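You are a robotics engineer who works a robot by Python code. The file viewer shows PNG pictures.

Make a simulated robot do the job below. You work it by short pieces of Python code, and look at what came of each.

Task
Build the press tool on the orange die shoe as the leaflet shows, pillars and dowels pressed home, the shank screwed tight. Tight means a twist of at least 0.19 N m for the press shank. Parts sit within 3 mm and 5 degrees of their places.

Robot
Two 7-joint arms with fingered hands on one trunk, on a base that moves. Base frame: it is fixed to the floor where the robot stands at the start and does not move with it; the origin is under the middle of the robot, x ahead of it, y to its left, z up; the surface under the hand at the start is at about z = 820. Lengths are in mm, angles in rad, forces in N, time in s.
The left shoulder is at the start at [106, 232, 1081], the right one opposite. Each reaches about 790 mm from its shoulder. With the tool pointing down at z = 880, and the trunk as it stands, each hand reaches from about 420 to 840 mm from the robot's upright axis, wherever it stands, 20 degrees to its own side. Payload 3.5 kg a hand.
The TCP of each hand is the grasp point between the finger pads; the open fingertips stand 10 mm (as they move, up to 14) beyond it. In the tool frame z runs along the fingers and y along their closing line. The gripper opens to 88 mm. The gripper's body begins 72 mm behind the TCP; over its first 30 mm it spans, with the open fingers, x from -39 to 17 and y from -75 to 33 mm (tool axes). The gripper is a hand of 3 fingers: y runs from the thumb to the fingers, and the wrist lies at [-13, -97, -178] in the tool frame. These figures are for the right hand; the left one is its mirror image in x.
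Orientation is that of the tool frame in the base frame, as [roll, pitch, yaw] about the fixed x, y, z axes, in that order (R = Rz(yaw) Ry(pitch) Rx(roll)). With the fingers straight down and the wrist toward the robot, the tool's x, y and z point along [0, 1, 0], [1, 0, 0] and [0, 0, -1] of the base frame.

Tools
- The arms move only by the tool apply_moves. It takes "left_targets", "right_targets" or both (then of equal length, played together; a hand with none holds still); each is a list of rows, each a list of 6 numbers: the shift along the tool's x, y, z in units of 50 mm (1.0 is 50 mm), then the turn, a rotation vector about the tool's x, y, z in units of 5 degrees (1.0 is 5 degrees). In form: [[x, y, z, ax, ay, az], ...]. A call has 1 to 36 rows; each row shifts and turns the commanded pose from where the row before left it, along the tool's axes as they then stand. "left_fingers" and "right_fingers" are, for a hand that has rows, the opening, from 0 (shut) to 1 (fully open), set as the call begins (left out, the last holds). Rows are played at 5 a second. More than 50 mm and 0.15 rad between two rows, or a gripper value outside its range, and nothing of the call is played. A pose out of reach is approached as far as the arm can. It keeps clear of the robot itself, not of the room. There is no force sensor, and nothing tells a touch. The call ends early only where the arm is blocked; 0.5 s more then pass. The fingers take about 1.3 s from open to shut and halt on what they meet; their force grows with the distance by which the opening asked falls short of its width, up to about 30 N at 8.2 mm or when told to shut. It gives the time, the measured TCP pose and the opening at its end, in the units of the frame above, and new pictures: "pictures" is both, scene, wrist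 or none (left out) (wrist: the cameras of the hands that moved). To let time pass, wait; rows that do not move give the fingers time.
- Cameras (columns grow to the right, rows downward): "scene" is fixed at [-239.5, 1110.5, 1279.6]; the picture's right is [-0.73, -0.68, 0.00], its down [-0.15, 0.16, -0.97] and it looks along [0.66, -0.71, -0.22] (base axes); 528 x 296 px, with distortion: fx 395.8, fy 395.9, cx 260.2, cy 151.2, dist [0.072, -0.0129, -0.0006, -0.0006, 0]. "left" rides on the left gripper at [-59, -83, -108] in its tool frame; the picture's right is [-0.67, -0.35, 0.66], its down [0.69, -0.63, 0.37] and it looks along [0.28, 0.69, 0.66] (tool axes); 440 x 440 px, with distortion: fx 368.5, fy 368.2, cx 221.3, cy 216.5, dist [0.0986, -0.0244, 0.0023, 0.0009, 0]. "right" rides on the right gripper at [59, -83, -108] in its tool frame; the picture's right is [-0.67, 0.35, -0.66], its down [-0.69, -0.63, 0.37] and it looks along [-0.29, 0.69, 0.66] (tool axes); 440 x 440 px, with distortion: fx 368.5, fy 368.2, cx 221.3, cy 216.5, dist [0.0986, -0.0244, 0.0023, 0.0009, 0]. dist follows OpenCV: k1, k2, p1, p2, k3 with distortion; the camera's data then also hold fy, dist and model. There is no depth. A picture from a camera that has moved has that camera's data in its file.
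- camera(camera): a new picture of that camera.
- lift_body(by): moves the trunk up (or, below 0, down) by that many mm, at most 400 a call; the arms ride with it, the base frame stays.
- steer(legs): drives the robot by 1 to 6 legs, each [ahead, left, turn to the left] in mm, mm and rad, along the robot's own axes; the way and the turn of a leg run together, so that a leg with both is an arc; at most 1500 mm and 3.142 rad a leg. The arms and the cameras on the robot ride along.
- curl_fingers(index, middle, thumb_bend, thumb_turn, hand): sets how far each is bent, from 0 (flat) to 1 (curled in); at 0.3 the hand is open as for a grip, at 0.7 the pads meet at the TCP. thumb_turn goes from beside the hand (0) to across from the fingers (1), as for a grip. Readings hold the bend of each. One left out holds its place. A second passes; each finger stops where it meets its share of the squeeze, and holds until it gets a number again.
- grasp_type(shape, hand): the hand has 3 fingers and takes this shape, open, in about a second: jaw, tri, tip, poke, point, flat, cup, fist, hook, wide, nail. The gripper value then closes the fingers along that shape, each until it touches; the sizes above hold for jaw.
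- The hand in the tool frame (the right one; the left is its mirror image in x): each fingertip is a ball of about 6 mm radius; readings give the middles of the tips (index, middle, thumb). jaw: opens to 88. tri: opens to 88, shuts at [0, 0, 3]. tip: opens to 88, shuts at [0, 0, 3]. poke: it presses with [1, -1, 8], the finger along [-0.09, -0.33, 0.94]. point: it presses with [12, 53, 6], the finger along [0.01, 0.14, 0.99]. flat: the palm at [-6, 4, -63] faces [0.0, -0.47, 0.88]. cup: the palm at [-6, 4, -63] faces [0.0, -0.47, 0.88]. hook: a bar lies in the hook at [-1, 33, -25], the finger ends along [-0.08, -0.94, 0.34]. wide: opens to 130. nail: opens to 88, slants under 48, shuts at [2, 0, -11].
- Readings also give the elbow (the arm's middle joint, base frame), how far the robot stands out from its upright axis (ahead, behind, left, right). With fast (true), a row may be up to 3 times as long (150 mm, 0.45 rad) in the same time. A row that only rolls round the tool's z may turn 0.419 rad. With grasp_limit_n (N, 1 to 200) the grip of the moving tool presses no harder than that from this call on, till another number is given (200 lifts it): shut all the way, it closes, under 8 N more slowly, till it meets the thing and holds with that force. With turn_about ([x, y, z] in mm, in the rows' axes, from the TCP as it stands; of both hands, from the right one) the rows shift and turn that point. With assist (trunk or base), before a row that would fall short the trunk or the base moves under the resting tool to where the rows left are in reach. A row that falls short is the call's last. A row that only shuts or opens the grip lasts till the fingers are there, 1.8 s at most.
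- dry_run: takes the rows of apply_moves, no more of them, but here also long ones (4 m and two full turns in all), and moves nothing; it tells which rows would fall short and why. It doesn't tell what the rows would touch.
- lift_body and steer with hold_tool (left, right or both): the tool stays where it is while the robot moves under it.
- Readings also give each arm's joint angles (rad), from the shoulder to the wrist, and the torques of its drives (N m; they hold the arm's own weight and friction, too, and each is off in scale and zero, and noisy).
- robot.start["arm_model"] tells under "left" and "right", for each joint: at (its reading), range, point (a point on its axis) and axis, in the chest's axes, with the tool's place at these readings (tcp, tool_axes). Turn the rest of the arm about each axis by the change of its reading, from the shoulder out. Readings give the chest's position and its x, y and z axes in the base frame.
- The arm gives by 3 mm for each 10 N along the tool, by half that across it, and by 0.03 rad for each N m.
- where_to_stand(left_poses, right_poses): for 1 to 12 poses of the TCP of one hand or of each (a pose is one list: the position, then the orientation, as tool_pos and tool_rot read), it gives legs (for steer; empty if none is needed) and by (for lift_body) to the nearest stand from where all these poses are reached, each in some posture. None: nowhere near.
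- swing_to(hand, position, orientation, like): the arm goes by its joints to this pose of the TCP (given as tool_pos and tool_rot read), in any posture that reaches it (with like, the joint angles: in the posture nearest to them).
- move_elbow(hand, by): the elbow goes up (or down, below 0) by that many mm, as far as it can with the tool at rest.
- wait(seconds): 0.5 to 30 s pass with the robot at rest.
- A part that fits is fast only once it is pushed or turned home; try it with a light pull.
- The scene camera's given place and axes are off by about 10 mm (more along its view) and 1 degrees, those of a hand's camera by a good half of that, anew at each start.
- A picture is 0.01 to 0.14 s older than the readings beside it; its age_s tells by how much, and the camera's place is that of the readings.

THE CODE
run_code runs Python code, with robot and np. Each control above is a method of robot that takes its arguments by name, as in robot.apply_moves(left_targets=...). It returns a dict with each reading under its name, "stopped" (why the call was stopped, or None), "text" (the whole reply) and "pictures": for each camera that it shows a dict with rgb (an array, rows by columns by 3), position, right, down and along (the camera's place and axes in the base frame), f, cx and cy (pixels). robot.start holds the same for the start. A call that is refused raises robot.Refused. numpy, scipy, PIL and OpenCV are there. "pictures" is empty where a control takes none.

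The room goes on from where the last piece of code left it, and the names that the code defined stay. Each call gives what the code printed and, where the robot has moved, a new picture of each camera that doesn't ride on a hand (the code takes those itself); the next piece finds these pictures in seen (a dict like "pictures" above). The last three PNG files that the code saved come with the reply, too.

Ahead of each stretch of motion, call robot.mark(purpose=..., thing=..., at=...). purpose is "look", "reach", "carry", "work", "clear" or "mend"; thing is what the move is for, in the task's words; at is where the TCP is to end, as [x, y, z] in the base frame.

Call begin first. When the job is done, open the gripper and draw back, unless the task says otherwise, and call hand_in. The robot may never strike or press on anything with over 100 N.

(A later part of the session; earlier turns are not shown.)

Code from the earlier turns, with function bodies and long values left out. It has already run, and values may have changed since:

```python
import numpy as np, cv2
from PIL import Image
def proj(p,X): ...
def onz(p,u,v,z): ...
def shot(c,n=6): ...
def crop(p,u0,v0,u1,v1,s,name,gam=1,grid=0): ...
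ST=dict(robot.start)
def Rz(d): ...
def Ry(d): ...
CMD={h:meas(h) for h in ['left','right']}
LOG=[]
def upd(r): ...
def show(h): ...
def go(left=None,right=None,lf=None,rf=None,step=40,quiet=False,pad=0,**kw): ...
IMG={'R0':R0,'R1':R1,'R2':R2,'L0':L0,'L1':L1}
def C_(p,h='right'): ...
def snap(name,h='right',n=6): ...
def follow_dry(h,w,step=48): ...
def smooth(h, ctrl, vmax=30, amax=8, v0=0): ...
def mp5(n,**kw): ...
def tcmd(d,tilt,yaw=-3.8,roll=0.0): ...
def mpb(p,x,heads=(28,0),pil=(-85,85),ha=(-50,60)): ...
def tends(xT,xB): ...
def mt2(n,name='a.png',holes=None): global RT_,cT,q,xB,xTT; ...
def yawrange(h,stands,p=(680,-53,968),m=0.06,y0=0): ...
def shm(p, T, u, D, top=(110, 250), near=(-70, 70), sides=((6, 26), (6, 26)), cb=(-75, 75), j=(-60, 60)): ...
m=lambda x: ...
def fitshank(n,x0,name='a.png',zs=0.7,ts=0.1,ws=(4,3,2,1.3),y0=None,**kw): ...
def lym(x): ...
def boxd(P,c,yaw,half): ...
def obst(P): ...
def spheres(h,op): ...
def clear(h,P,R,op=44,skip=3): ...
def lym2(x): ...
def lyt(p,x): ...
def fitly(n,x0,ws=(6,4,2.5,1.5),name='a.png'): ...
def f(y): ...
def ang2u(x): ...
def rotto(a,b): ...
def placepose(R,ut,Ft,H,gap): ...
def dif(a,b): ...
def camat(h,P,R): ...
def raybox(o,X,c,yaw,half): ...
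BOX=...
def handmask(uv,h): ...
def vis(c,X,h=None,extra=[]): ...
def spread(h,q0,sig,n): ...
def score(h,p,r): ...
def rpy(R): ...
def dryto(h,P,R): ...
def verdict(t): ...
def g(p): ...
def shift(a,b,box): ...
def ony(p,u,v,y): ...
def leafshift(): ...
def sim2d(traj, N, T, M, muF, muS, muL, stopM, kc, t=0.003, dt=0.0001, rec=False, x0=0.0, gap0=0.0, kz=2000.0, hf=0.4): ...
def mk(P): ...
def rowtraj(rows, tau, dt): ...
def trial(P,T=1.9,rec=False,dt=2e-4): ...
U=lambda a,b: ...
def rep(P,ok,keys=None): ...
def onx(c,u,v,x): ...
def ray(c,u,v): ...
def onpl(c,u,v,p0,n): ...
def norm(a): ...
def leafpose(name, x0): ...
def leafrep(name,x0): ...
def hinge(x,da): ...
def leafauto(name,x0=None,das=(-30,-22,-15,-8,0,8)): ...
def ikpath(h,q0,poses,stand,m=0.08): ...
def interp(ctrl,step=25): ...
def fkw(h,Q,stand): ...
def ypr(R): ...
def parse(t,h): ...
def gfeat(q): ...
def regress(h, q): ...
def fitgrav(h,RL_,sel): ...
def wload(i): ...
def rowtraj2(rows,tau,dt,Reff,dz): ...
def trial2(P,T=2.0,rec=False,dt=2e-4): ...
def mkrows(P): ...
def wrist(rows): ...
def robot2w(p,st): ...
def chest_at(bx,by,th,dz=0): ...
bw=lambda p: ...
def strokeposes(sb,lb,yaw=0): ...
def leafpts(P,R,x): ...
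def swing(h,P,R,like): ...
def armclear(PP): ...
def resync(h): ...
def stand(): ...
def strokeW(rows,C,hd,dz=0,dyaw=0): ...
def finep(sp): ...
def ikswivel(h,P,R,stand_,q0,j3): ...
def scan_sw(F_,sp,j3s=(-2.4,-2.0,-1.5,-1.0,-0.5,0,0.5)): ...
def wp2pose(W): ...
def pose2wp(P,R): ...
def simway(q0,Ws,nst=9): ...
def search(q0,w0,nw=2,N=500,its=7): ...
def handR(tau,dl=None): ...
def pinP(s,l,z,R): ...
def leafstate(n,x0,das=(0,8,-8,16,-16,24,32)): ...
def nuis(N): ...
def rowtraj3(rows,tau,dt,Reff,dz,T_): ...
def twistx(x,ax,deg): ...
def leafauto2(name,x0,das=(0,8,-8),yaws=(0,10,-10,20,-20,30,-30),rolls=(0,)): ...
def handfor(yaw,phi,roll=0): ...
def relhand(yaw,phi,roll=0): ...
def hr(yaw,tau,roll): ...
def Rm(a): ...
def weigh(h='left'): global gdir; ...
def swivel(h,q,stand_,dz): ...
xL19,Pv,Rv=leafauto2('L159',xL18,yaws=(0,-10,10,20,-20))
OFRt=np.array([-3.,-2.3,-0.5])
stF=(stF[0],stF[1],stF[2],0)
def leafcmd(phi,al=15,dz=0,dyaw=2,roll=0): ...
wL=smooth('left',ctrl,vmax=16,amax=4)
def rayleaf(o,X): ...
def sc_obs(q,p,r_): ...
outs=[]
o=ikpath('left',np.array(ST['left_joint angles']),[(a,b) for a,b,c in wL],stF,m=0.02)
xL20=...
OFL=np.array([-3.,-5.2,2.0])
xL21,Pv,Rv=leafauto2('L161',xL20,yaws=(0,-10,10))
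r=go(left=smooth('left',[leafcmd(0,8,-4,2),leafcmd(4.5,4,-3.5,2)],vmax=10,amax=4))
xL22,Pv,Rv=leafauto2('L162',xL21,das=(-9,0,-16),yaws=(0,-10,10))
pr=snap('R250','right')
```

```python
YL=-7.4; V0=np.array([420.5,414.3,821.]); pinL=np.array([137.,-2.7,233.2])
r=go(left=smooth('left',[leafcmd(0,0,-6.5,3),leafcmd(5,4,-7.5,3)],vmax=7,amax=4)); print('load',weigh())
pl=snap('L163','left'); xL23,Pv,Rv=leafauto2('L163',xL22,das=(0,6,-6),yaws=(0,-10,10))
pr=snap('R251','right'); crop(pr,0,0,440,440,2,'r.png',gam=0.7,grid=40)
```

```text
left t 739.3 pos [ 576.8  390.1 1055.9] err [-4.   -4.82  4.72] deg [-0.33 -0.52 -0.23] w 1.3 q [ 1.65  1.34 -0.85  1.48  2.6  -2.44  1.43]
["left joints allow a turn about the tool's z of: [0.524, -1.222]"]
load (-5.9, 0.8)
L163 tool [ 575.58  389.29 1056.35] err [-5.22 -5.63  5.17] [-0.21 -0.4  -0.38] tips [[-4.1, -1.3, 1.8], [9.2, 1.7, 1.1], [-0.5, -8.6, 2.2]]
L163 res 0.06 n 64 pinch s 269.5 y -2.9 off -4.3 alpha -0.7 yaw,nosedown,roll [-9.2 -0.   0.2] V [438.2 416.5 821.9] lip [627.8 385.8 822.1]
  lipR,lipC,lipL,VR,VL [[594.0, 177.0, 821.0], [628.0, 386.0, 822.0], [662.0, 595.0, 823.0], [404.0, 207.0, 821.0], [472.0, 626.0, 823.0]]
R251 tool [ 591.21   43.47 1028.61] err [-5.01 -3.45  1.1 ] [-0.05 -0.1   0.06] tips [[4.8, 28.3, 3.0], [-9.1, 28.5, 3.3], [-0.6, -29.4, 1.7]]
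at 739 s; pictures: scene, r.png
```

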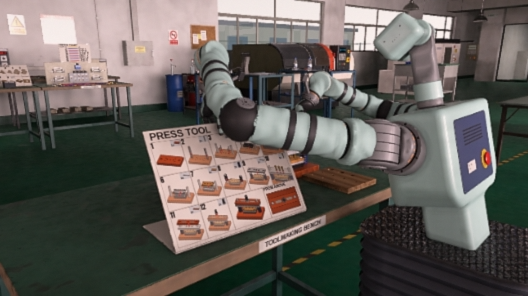

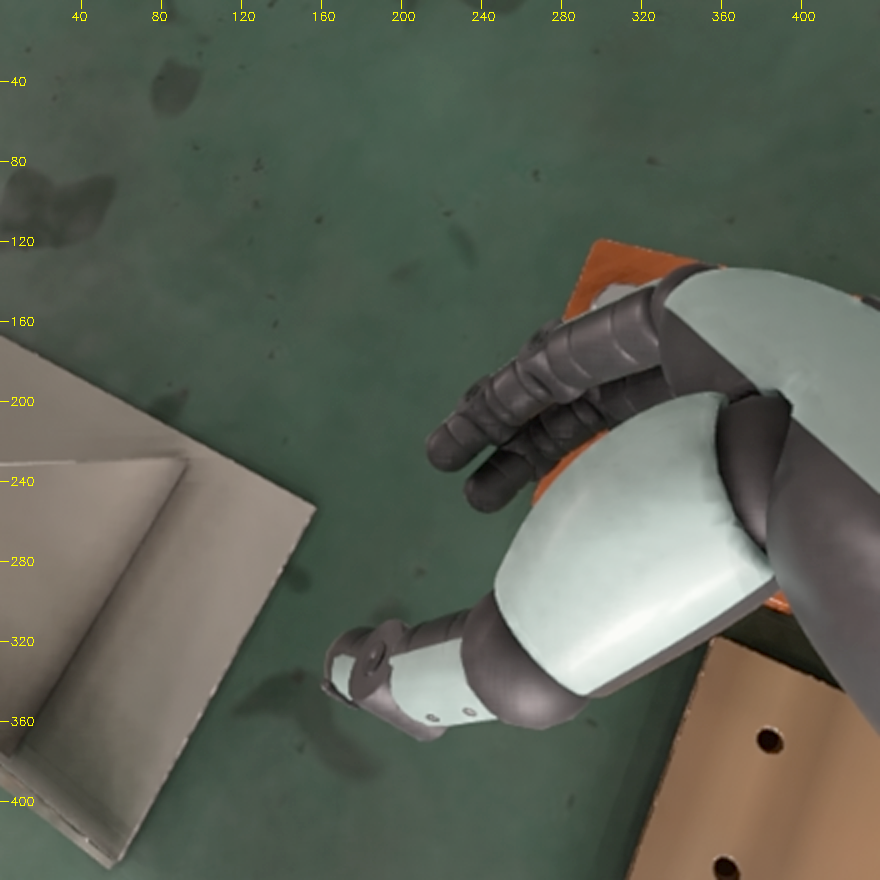

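```python
qn=np.array(ST['left_joint angles']); YL=-8; pinL=np.array([136.5,-2.9,232.5])
def tipplan(Vx):
    global V0
    V0=np.array([Vx,424.,821.]); return [leafcmd(0,-15,0,3),leafcmd(0,-30,-1,3),leafcmd(6,-33,-2,3),leafcmd(13,-28,-2,3),leafcmd(20,-15,-2,3),leafcmd(27,-3,-2,3)]
for Vx in (380,410):
  for dz in (0,100,200):
    st_=(stF[0],stF[1],stF[2],dz); q1=ikpath('left',qn,[CMD['left']]*1,(stF[0],stF[1],stF[2],dz/2),m=0.02)[-1][0]; tp_=tipplan(Vx); o=ikpath('left',q1,[CMD['left']]+interp([CMD['left']]+tp_,15),st_,m=0.02); Q=np.array([a[0] for a in o])
    print(Vx,dz,'start',Q[0].round(2),'min',Q.min(0).round(2),'max',Q.max(0).round(2),'err',round(max(a[1] for a in o),1))
```

```text
380 0 start [ 1.67  1.3  -0.86  1.43  2.58 -2.46  1.43] min [ 1.67  0.8  -1.89  0.55  2.58 -2.82  0.94] max [ 2.33  1.44 -0.86  1.51  2.84 -2.16  1.53] err 136.7
380 100 start [ 1.34  1.27 -0.71  1.57  2.29 -2.23  1.31] min [ 1.34  0.81 -1.72  0.55  2.29 -2.82  1.11] max [ 1.94  1.38 -0.71  1.63  2.84 -2.23  1.5 ] err 63.9
380 200 start [ 1.09  1.17 -0.63  1.6   2.01 -2.04  1.18] min [ 1.09  0.76 -1.43  0.55  2.01 -2.69  0.89] max [ 1.64  1.28 -0.63  1.66  2.84 -2.04  1.4 ] err 8.0
410 0 start [ 1.67  1.3  -0.86  1.43  2.58 -2.46  1.43] min [ 1.67  0.79 -1.85  0.55  2.58 -2.84  0.9 ] max [ 2.24  1.35 -0.86  1.43  2.84 -2.21  1.49] err 125.2
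410 100 start [ 1.34  1.27 -0.71  1.57  2.29 -2.23  1.31] min [ 1.34  0.76 -1.58  0.55  2.29 -2.84  1.02] max [ 1.85  1.29 -0.71  1.57  2.84 -2.23  1.46] err 100.3
410 200 start [ 1.09  1.17 -0.63  1.6   2.01 -2.04  1.18] min [ 1.09  0.77 -1.58  0.55  2.01 -2.78  0.81] max [ 1.69  1.19 -0.63  1.6   2.84 -2.04  1.34] err 33.3
at 739 s; pictures: none, as the robot has not moved
```

```python
V0=np.array([382.,424.,821.])
r=go(left=smooth('left',[leafcmd(0,0,0.5,3)],vmax=18,amax=6)); print('load',weigh())
r=upd(robot.lift_body(by=220,hold_tool='both')); LOG.append(r['text']); print(r['stopped'],ST['trunk travel left (down, up)'],ST['chest position'],ST['chest axes']); show('left'); show('right')
pl=snap('L164','left'); xL24,Pv,Rv=leafauto2('L164',xL23,das=(0,6,-6),yaws=(0,-10,10))
pr=snap('R252','right'); crop(pr,0,0,440,440,2,'r.png',gam=0.7,grid=40)
```

```text
left t 740.9 pos [ 517.9  401.3 1058. ] err [-3.23 -4.41  3.4 ] deg [ 0.26 -0.25 -0.26] w 0.1 q [ 1.59  1.55 -0.81  1.75  2.66 -2.35  1.44]
["left joints allow a turn about the tool's z of: [0.524, -1.396]"]
load (-2.2, 0.8)
None [-371.0, 84.0] [32.3, 64.0, 1294.9] [[0.9997, -0.0084, -0.0225], [0.0084, 1.0, -0.0003], [0.0225, 0.0001, 0.9997]]
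left t 744.8 pos [ 517.2  402.4 1057.5] err [-3.93 -3.31  2.9 ] deg [ 0.1  -0.18 -0.2 ] w 0.4 q [ 0.88  1.17 -0.78  1.6   1.91 -1.83  1.05]
right t 744.8 pos [ 590.6   43.4 1027.1] err [-5.62 -3.52 -0.41] deg [-0.09 -0.07  0.06] w 43.7 q [ 1.04  0.55 -0.91  1.18 -1.93  1.22 -2.46]
L164 tool [ 516.2   400.25 1055.17] err [-4.93 -5.46  0.58] [ 0.2  -0.16 -0.3 ] tips [[-4.1, 2.4, 2.6], [7.6, 2.6, 0.9], [-1.0, -6.4, 0.3]]
L164 res 0.05 n 63 pinch s 269.2 y -1.8 off -2.7 alpha 0.1 yaw,nosedown,roll [-4.1 -0.   0.1] V [378.5 413.7 820.2] lip [570.  400.1 820.3]
  lipR,lipC,lipL,VR,VL [[555.0, 189.0, 820.0], [570.0, 400.0, 820.0], [585.0, 612.0, 821.0], [363.0, 202.0, 820.0], [394.0, 625.0, 821.0]]
R252 tool [ 591.1    43.64 1027.3 ] err [-5.12 -3.28 -0.21] [-0.06 -0.09  0.04] tips [[4.8, 28.3, 3.0], [-9.1, 28.5, 3.3], [-0.6, -29.4, 1.7]]
at 745 s; pictures: scene, r.png
```

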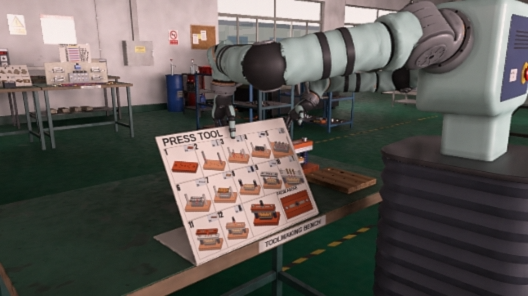

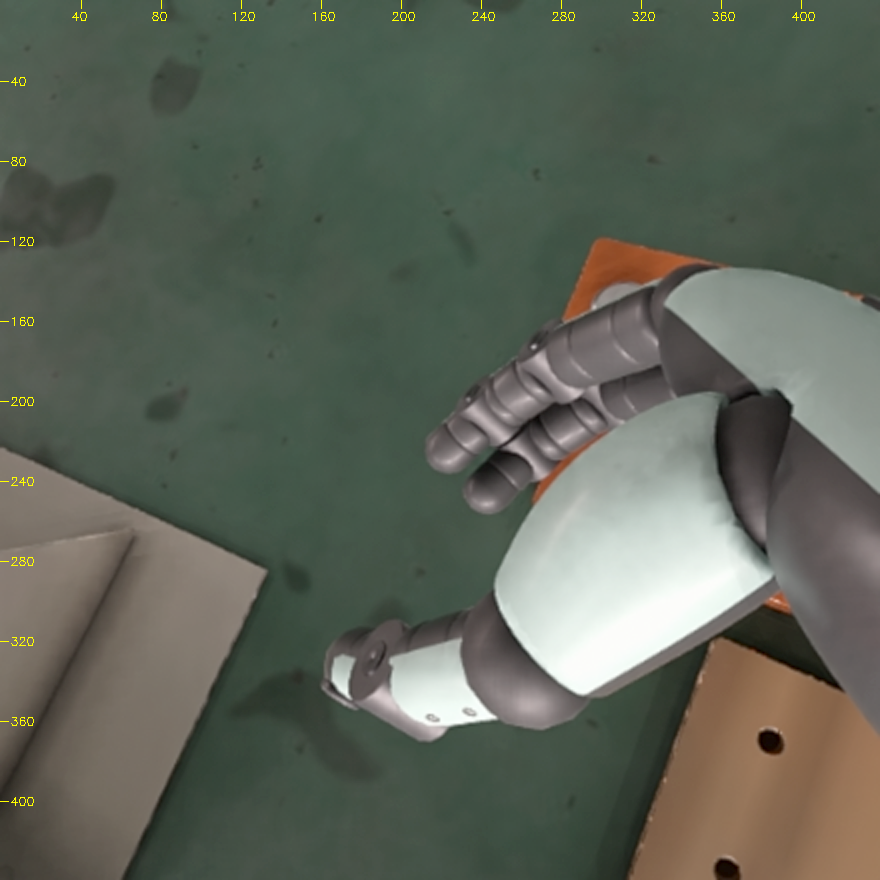

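```python
_chest_at=chest_at
def chest_at(bx,by,th,dz=0):
    if isinstance(dz,str):
        a=ST['robot x, y, heading']; R0_=Rz(np.degrees(a[2])); Rr=Rz(th)@R0_.T
        return Rr@(np.array(ST['chest position'])-[a[0],a[1],0])+[bx,by,0],Rr@np.array(ST['chest axes']).T
    return _chest_at(bx,by,th,dz)
def now(dx=0,dy=0): a=ST['robot x, y, heading']; return (a[0]+dx,a[1]+dy,np.degrees(a[2]),'now')
OFL=np.array([-4.,-4.3,1.8]); YL=-4.5; pinL=np.array([136.3,-1.8,232.3]); V0=np.array([378.5,413.7,821.])
def tipcmd(phi,al,fwd,dz=0):
    Pp=V0+Rz(YL)@[136.3+fwd,-1.8,0]+[0,0,(Ry(phi)@(pinL-[192,0,0]))[2]+dz]; Rh_=hr(YL,phi+30-al,0); return Pp-Rh_@[1.5,0,3.]-OFL,Rh_
qn=np.array(ST['left_joint angles'])
tp_=[tipcmd(0,-15,0),tipcmd(0,-28,0),tipcmd(5,-30,5),tipcmd(10,-30,10),tipcmd(15,-30,15),tipcmd(20,-30,15),tipcmd(25,-30,15)]
for dx in (0,40):
    o=ikpath('left',qn,[CMD['left']]+tp_,now(dx),m=0.02)
    for a in o: print(dx,a[0].round(2),round(a[1],1))
```

```text
0 [ 0.89  1.15 -0.78  1.56  1.91 -1.84  1.02] 0.0
0 [ 1.05  1.02 -0.93  1.27  2.16 -2.1   1.07] 0.0
0 [ 1.17  0.88 -1.07  0.95  2.37 -2.35  1.09] 0.0
0 [ 1.25  0.74 -1.15  0.66  2.49 -2.51  1.07] 0.0
0 [ 1.35  0.7  -1.46  0.55  2.7  -2.46  0.98] 11.1
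0 [ 1.37  0.69 -1.58  0.55  2.84 -2.51  1.01] 27.9
0 [ 1.31  0.68 -1.4   0.55  2.84 -2.77  1.24] 103.2
0 [ 1.26  0.66 -1.28  0.55  2.84 -2.84  1.31] 57.9
40 [ 0.81  1.26 -0.76  1.75  1.92 -1.8   1.09] 0.0
40 [ 0.97  1.14 -0.92  1.5   2.18 -2.06  1.15] 0.0
40 [ 1.1   1.03 -1.07  1.25  2.42 -2.29  1.2 ] 0.0
40 [ 1.18  0.94 -1.18  1.06  2.57 -2.43  1.22] 0.0
40 [ 1.23  0.86 -1.26  0.89  2.69 -2.54  1.22] 0.0
40 [ 1.28  0.75 -1.36  0.66  2.82 -2.68  1.22] 0.0
40 [ 1.24  0.64 -1.24  0.55  2.84 -2.84  1.3 ] 22.0
40 [ 1.31  0.68 -1.61  0.55  2.84 -2.53  1.  ] 37.4
at 745 s; pictures: none, as the robot has not moved
```

```python
robot.mark(purpose='mend',thing='tip the press shank out of the leaflet stand onto the bench',at=(tp_[2][0]+OFL).round().tolist())
r=go(left=smooth('left',tp_[:3],vmax=18,amax=4)); print('load',weigh())
pl=snap('L165','left'); xL25,Pv,Rv=leafauto2('L165',xL24,das=(-28,-22,-34,-16),yaws=(0,-10,10))
pr=snap('R253','right'); crop(pr,0,0,440,440,2,'r.png',gam=0.7,grid=40); crop(pl,0,0,440,440,2,'l.png',gam=0.8,grid=40)
```

```text
left t 747.9 pos [ 526.6  399.  1059.8] err [ 0.78 -4.41  3.06] deg [-0.33 -2.73  0.1 ] w 3.8 q [ 1.23  0.82 -1.14  0.82  2.48 -2.44  1.1 ]
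["left joints allow a turn about the tool's z of: [0.349, -1.222]"]
load (-5.6, 0.7)
L165 tool [ 524.29  398.61 1060.67] err [-1.53 -4.8   3.93] [-0.04 -2.41 -0.13] tips [[-5.5, 1.9, 3.3], [8.2, 4.2, 2.0], [-1.0, -9.5, 2.3]]
L165 res 0.15 n 58 pinch s 267.7 y -1.6 off -2.5 alpha -25.0 yaw,nosedown,roll [-3.5  7.6  0.5] V [357.1 413.9 848.1] lip [547.  402.3 822.9]
  lipR,lipC,lipL,VR,VL [[534.0, 191.0, 821.0], [547.0, 402.0, 823.0], [560.0, 614.0, 825.0], [344.0, 202.0, 846.0], [370.0, 625.0, 850.0]]
R253 tool [ 591.17   42.82 1028.47] err [-5.04 -4.1   0.96] [-0.11  0.04  0.06] tips [[4.8, 28.3, 3.0], [-9.1, 28.5, 3.3], [-0.6, -29.4, 1.7]]
at 750 s; pictures: scene, r.png, l.png
```

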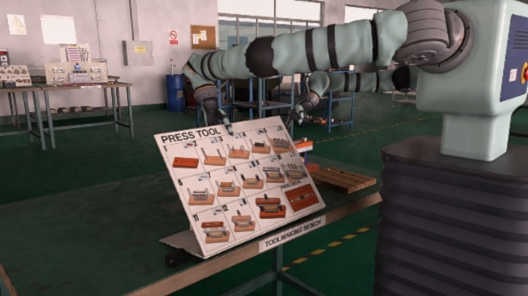

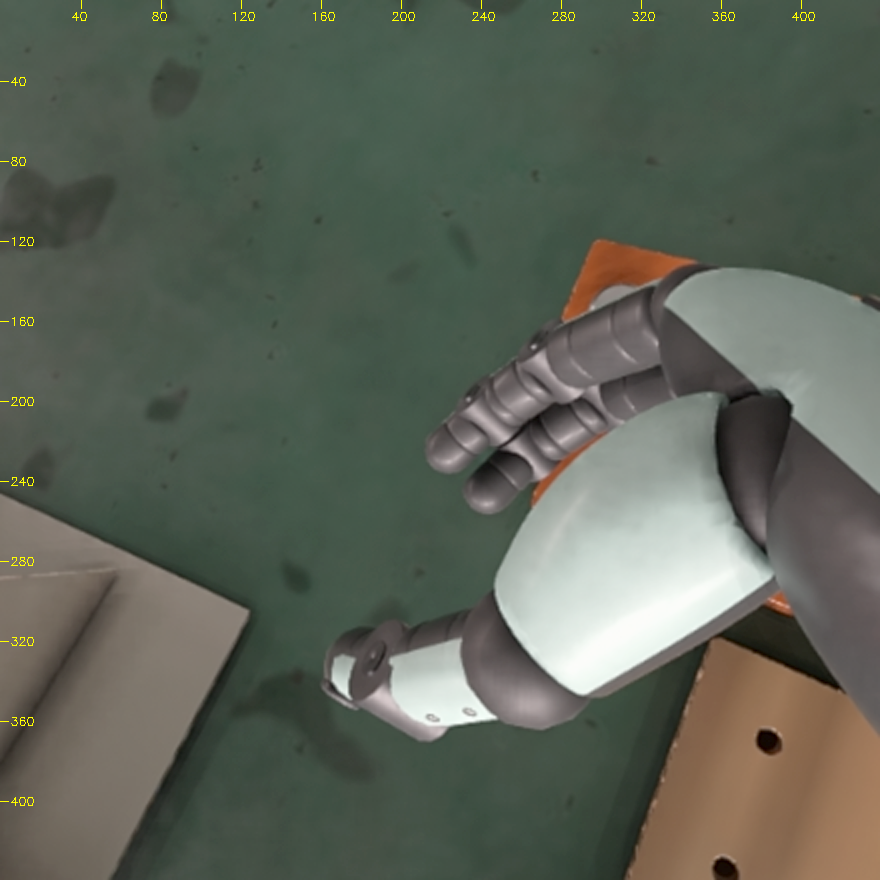

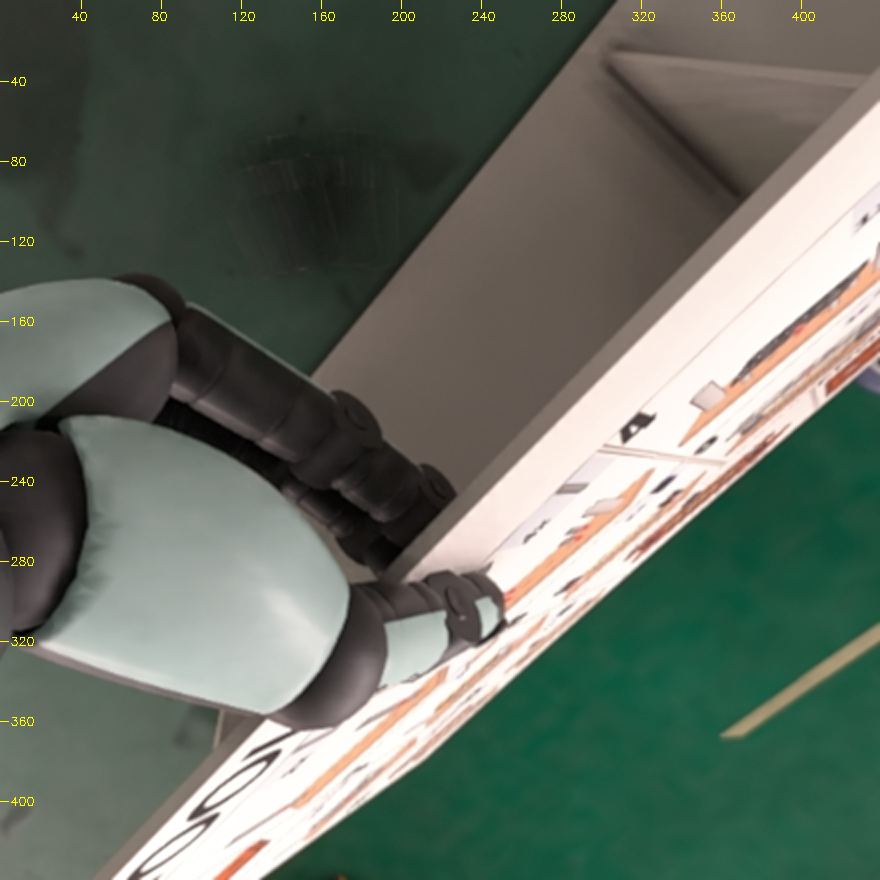

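```python
ps=seen['scene']; crop(ps,140,225,230,285,12,'s.png',gam=0.6,grid=10)
print(onz(ps,177,259,834).round(), 'edge', [onz(ps,u,v,821).round().tolist() for u,v in ((150,286),(200,264),(260,240))])
print('leaflet lipL',proj(ps,[[560,614,822],[370,625,848]]).round())
L5=C_(IMG['L165'],'left'); print('ghost',[onz(L5,u,v,835).round().tolist() for u,v in ((180,100),(130,110),(155,80),(160,130))])
```

```text
[469. 627. 834.] edge [[437.0, 717.0, 821.0], [431.0, 591.0, 821.0], [414.0, 407.0, 821.0]]
leaflet lipL [[160. 249.]
 [205. 268.]]
ghost [[582.0, 382.0, 835.0], [612.0, 417.0, 835.0], [608.0, 382.0, 835.0], [581.0, 415.0, 835.0]]
at 750 s; pictures: s.png
```

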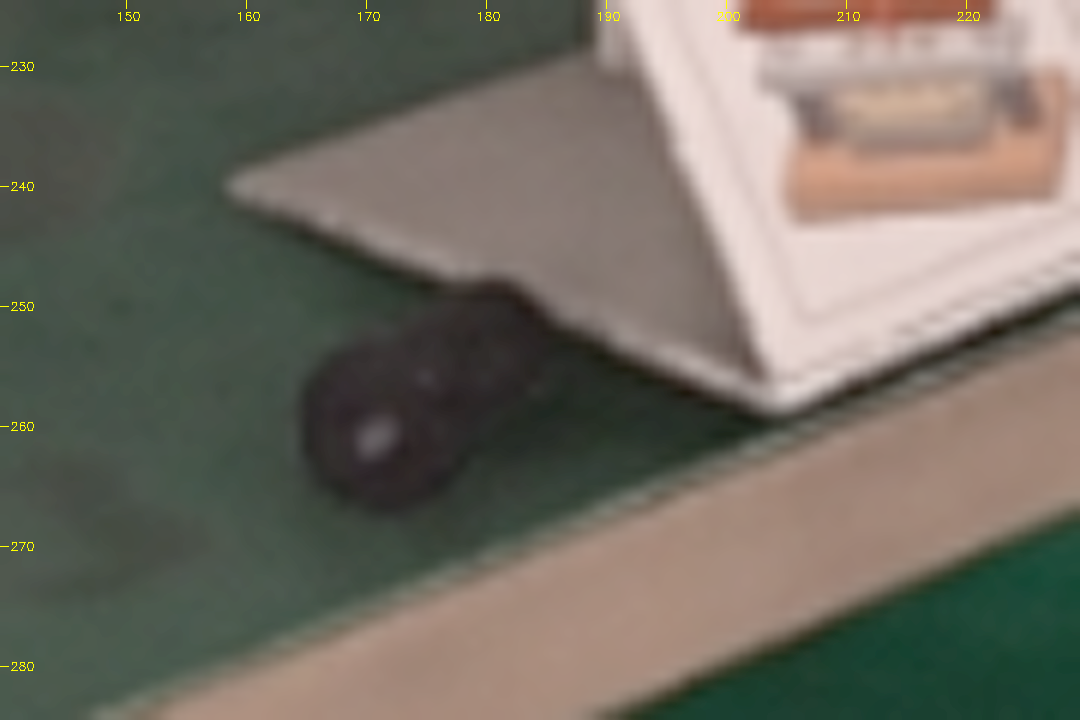

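```python
fr=[]
for k in range(6):
    r=robot.camera(camera='scene'); p=r['pictures']['scene']; gg=g(p)[245:272,160:190]; wgt=np.clip(55-gg,0,None)
    print(r.get('t'),p.get('age_s'),(wgt.sum(0)@np.arange(160,190)/wgt.sum()).round(2),(wgt.sum(1)@np.arange(245,272)/wgt.sum()).round(2),r['text'][:120].replace('\n',' | ')); fr.append(p)
gg=g(seen['scene'])[245:272,160:190]; wgt=np.clip(55-gg,0,None); print('seen',seen['scene'].get('age_s'),(wgt.sum(0)@np.arange(160,190)/wgt.sum()).round(2),(wgt.sum(1)@np.arange(245,272)/wgt.sum()).round(2))
```

```text
None 0.071 174.48 258.47 taken
None 0.071 174.51 258.48 taken
None 0.071 174.5 258.48 taken
None 0.071 174.49 258.47 taken
None 0.071 174.48 258.49 taken
None 0.071 174.49 258.48 taken
seen 0.071 174.5 258.5
at 750 s; pictures: none, as the robot has not moved
```

```python
ps=shot('scene',20); crop(ps,155,235,215,280,16,'s.png',gam=0.5,grid=10)
d=np.array([1.3,9.3])
print('collar face',onz(ps,*(np.array([170.8,260.3])+d),837).round(),'top end',onz(ps,*(np.array([180.5,253])+d),833.3).round(),'edge',[onz(ps,*(np.array(a)+d),821).round().tolist() for a in ((150,283.5),(180,271),(205,261))])
print('side edge',[(Pv+Rv@np.array([x,212,0])).round().tolist() for x in (0,50,100,150,192)])
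```

```text
collar face [433. 665. 837.] top end [449. 628. 833.] edge [[413.0, 729.0, 821.0], [406.0, 661.0, 821.0], [398.0, 600.0, 821.0]]
side edge [[370.0, 625.0, 850.0], [420.0, 622.0, 843.0], [469.0, 619.0, 837.0], [519.0, 616.0, 830.0], [560.0, 614.0, 825.0]]
at 750 s; pictures: s.png
```

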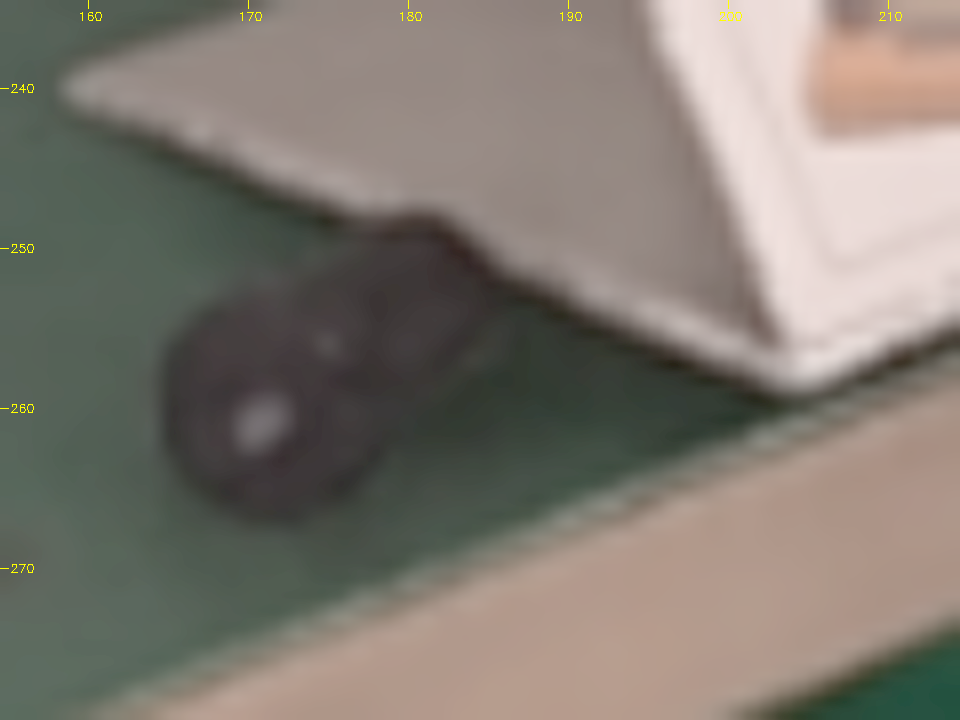

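```python
P0,R0=CMD['left']; V0=np.array([378.5,340.,821.]); Pf,Rf=tipcmd(0,8,25,0)
w=smooth('left',[(P0+[2,-28,0],R0),(Pf,Rf)],vmax=20,amax=5); print(len(w),follow_dry('left',w)[1][:30])
wR=smooth('right',[(np.array([560,-120,1040.]),hr(15,10,15))],vmax=24,amax=6)
robot.mark(purpose='mend',thing='put the leaflet stand back in its place',at=(Pf+OFL).round().tolist())
r=go(left=w,right=wR); print('load',weigh())
pl=snap('L166','left'); xL26,Pv,Rv=leafauto2('L166',xL24,das=(8,0,14),yaws=(0,-10,10,20,-20))
ps=shot('scene',10); crop(ps,140,215,240,290,10,'s.png',gam=0.6,grid=10)
```

```text
16 every row is in reach
left fin
left t 753.9 pos [ 539.1  323.4 1062.9] err [-5.06 -4.87  8.62] deg [ 0.13  0.14 -0.3 ] w 0.0 q [ 0.96  1.04 -0.83  1.68  1.75 -1.77  1.22]
right t 753.9 pos [ 555.8 -123.3 1039.3] err [-4.2 -3.3 -0.7] deg [ 0.09 -0.09 -0.09] w 43.7 q [ 1.01  1.04 -1.04  1.7  -2.17  1.16 -2.75]
["left joints allow a turn about the tool's z of: [1.745, -1.92]", "right joints allow a turn about the tool's z of: [2.618, -0.175]"]
load (-13.9, 0.7)
L166 tool [ 539.46  324.01 1062.15] err [-4.71 -4.26  7.86] [ 0.29  0.25 -0.4 ] tips [[-4.4, 0.9, 1.9], [10.0, 1.5, 1.8], [2.1, -7.5, 1.4]]
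L166 res 0.03 n 63 pinch s 268.7 y -5.0 off -4.2 alpha 19.2 yaw,nosedown,roll [-2.8 11.5  0. ] V [357.6 339.5 860.4] lip [545.6 330.4 822.1]
  lipR,lipC,lipL,VR,VL [[535.0, 119.0, 822.0], [546.0, 330.0, 822.0], [556.0, 542.0, 822.0], [347.0, 128.0, 860.0], [368.0, 551.0, 861.0]]
at 754 s; pictures: scene, s.png
```

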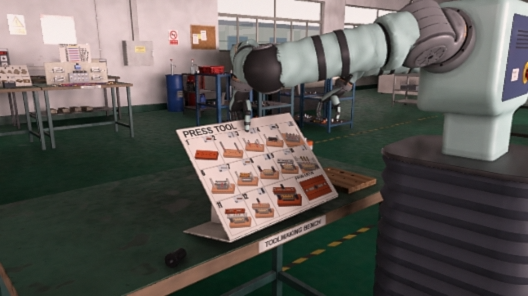

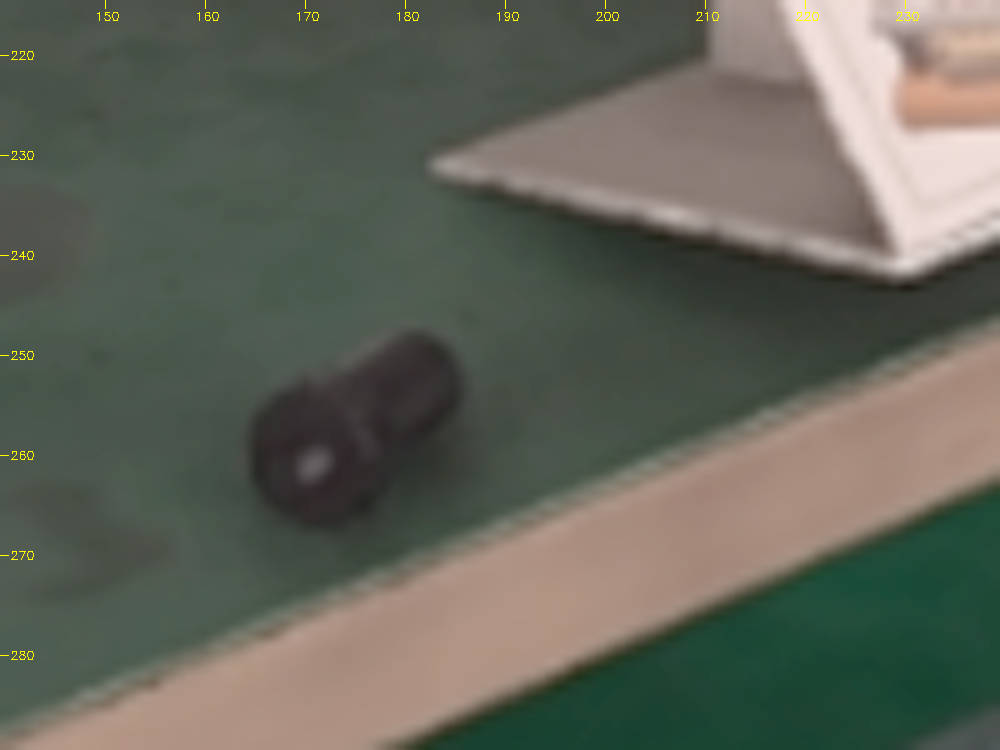

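```python
P0,R0=CMD['left']; YL=0; V0=np.array([500.,305.,821.]); pinL=np.array([136.,-5.,232.]); Pf,Rf=tipcmd(0,12,0,16)
w=smooth('left',[(P0+[3,0,12],R0),(Pf,Rf)],vmax=18,amax=4); print(len(w),follow_dry('left',w)[1][:30])
r=go(left=w); print('load',weigh())
r=upd(robot.lift_body(by=-222,hold_tool='both')); LOG.append(r['text']); print(r['stopped'],ST['trunk travel left (down, up)'],ST['chest position']); show('left'); show('right')
pl=snap('L167','left'); xL27,Pv,Rv=leafauto2('L167',xL26,das=(-12,-6,-18,0),yaws=(0,-10,10,20,-20))
```

```text
10 every row is in reach
left fin
left t 756.4 pos [ 638.1  301.7 1072.3] err [-3.13 -4.3   2.25] deg [-0.  -0.2 -0.5] w 0.0 q [ 1.13  0.81 -0.85  1.26  1.61 -1.71  1.1 ]
["left joints allow a turn about the tool's z of: [1.047, -1.396]"]
load (1.8, 0.6)
None [-149.0, 306.0] [101.8, 61.6, 1064.1]
left t 760.3 pos [ 638.   300.4 1073.8] err [-3.23 -5.6   3.75] deg [ 0.06 -0.26  0.01] w 0.8 q [ 1.76  1.12 -0.84  1.45  2.28 -2.29  1.54]
right t 760.3 pos [ 555.6 -122.3 1040.3] err [-4.4 -2.3  0.3] deg [-0.02 -0.12 -0.09] w 43.7 q [ 1.59  1.37 -0.8   1.95 -1.95  1.68 -2.8 ]
L167 tool [ 637.13  301.08 1073.48] err [-4.1  -4.92  3.43] [ 0.15 -0.13 -0.19] tips [[-4.7, 1.1, 1.4], [8.8, 4.8, 2.3], [2.4, -6.4, 0.7]]
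L167 res 0.06 n 64 pinch s 269.2 y -4.3 off -2.5 alpha 3.9 yaw,nosedown,roll [-6.9 -8.1  0.1] V [535.  319.8 821.2] lip [723.7 296.8 848.3]
  lipR,lipC,lipL,VR,VL [[698.0, 86.0, 848.0], [724.0, 297.0, 848.0], [749.0, 507.0, 849.0], [509.0, 109.0, 821.0], [561.0, 530.0, 822.0]]
at 760 s; pictures: scene
```

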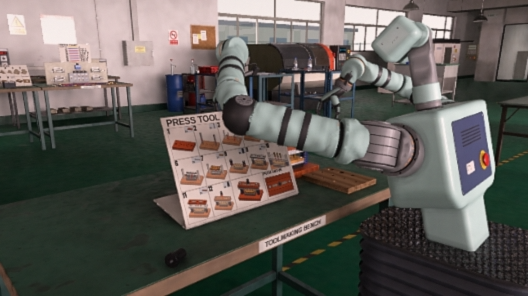

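```python
OFL=np.array([-3.8,-4.8,2.2]); YL=0; V0=np.array([599.5,307.,821.]); pinL=np.array([136.2,-4.3,232.3])
Rh_=hr(4,12,0); Pq=V0+pinL-Rh_@[1.5,0,3.]-OFL
r=go(left=smooth('left',[(Pq+[-28,2,11],hr(5,14,0)),(Pq,Rh_)],vmax=16,amax=4)); print('load',weigh())
pl=snap('L168','left'); xL28,Pv,Rv=leafauto2('L168',xL27,das=(14,8,20,0),yaws=(0,-10,10,20,-20))
```

```text
left t 762.7 pos [ 738.7  301.7 1057.8] err [-1.53 -4.35  3.77] deg [-0.11 -0.06 -0.03] w 0.0 q [ 1.78  0.87 -0.78  1.    1.85 -2.08  1.21]
["left joints allow a turn about the tool's z of: [0.873, -1.047]"]
load (-1.7, 0.6)
L168 tool [ 735.75  301.5  1057.78] err [-4.47 -4.54  3.75] [-0.05 -0.12 -0.06] tips [[-5.1, 2.2, 3.4], [8.1, 4.2, 2.8], [1.0, -6.0, 1.4]]
L168 res 0.03 n 64 pinch s 269.6 y -4.3 off -2.3 alpha 18.0 yaw,nosedown,roll [-0.9 -0.   0. ] V [598.4 309.4 822. ] lip [790.4 306.4 822.1]
  lipR,lipC,lipL,VR,VL [[787.0, 94.0, 822.0], [790.0, 306.0, 822.0], [794.0, 518.0, 822.0], [595.0, 97.0, 822.0], [602.0, 521.0, 822.0]]
at 763 s; pictures: scene
```

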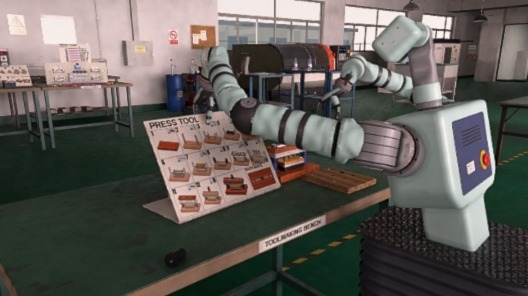

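```python
import inspect
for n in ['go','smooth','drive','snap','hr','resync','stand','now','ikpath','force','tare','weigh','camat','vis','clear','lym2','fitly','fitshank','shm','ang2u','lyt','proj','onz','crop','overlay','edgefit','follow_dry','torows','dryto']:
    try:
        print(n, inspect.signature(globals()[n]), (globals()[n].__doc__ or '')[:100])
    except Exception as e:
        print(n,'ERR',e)
print(CMD['left'][0], ypr(CMD['left'][1]))
print({k:(v if not isinstance(v,dict) else '...') for k,v in ST.items() if k not in('text','pictures')})
```

```text
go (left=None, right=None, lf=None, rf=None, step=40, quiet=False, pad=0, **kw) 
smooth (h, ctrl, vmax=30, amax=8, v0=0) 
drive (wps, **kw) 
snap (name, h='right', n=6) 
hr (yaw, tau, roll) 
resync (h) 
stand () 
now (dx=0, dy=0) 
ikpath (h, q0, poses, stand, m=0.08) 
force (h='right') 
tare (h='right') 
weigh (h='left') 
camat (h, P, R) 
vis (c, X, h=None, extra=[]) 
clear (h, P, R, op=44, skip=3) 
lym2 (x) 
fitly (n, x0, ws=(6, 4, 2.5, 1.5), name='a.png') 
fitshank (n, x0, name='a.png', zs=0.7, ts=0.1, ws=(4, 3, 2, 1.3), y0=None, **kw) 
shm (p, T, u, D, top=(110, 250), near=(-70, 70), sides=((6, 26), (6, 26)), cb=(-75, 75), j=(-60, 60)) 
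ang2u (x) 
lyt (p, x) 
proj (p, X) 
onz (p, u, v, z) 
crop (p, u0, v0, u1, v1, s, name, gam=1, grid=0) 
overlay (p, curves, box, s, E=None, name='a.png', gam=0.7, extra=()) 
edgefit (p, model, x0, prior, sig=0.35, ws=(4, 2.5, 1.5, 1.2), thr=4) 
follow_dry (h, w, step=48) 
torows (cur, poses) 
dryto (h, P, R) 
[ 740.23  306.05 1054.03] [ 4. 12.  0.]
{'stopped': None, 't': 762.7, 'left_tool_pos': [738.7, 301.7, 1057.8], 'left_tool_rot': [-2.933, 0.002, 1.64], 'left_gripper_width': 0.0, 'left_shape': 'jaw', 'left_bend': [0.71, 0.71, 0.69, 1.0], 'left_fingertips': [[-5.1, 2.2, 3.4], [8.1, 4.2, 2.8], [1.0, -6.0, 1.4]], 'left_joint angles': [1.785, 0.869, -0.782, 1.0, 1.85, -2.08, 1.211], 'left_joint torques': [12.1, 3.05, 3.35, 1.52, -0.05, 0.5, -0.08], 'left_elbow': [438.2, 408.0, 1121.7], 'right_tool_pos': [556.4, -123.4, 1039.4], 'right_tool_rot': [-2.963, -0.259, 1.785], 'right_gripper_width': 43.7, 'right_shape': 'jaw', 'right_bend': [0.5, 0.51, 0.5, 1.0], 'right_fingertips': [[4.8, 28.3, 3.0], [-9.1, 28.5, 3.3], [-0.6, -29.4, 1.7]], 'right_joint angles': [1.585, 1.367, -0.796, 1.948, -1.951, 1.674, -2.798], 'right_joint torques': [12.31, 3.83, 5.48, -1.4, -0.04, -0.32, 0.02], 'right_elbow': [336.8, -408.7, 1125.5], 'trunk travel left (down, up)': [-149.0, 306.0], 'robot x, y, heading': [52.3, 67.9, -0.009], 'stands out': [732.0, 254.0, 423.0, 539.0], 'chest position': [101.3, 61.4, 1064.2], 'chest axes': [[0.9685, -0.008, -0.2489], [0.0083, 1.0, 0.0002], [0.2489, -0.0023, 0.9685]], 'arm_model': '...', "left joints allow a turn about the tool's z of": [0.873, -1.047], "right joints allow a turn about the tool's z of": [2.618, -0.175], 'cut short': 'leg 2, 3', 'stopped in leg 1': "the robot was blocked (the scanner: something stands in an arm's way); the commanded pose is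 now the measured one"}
at 763 s; pictures: none, as the robot has not moved
```

```python
s=robot.camera(camera='scene')['pictures']['scene']
Image.fromarray(cv2.resize(s['rgb'],None,fx=2.5,fy=2.5,interpolation=cv2.INTER_CUBIC)).save('a.png')
pl=snap('L169','left'); Image.fromarray(cv2.resize(pl['rgb'],None,fx=2,fy=2,interpolation=cv2.INTER_CUBIC)).save('b.png')
pr=snap('R254','right'); Image.fromarray(cv2.resize(pr['rgb'],None,fx=2,fy=2,interpolation=cv2.INTER_CUBIC)).save('c.png')
print(BOX)
```

```text
L169 tool [ 735.75  301.5  1057.78] err [-4.47 -4.54  3.75] [-0.05 -0.12 -0.06] tips [[-5.1, 2.2, 3.4], [8.1, 4.2, 2.8], [1.0, -6.0, 1.4]]
R254 tool [ 556.73 -123.36 1038.89] err [-3.27 -3.36 -1.11] [ 0.06 -0.13  0.02] tips [[4.8, 28.3, 3.0], [-9.1, 28.5, 3.3], [-0.6, -29.4, 1.7]]
[((492, -102, 830), -5.5, (100, 80, 10)), ((680, -52, 832.5), -3.8, (60, 112, 12.2)), ((680, -53, 922), -3.8, (29, 106, 15)), ((680, -53, 865), -3.8, (30, 60, 22)), ((745, 390, 800), -6, (350, 735, 20))]
at 763 s; pictures: a.png, b.png, c.png
```

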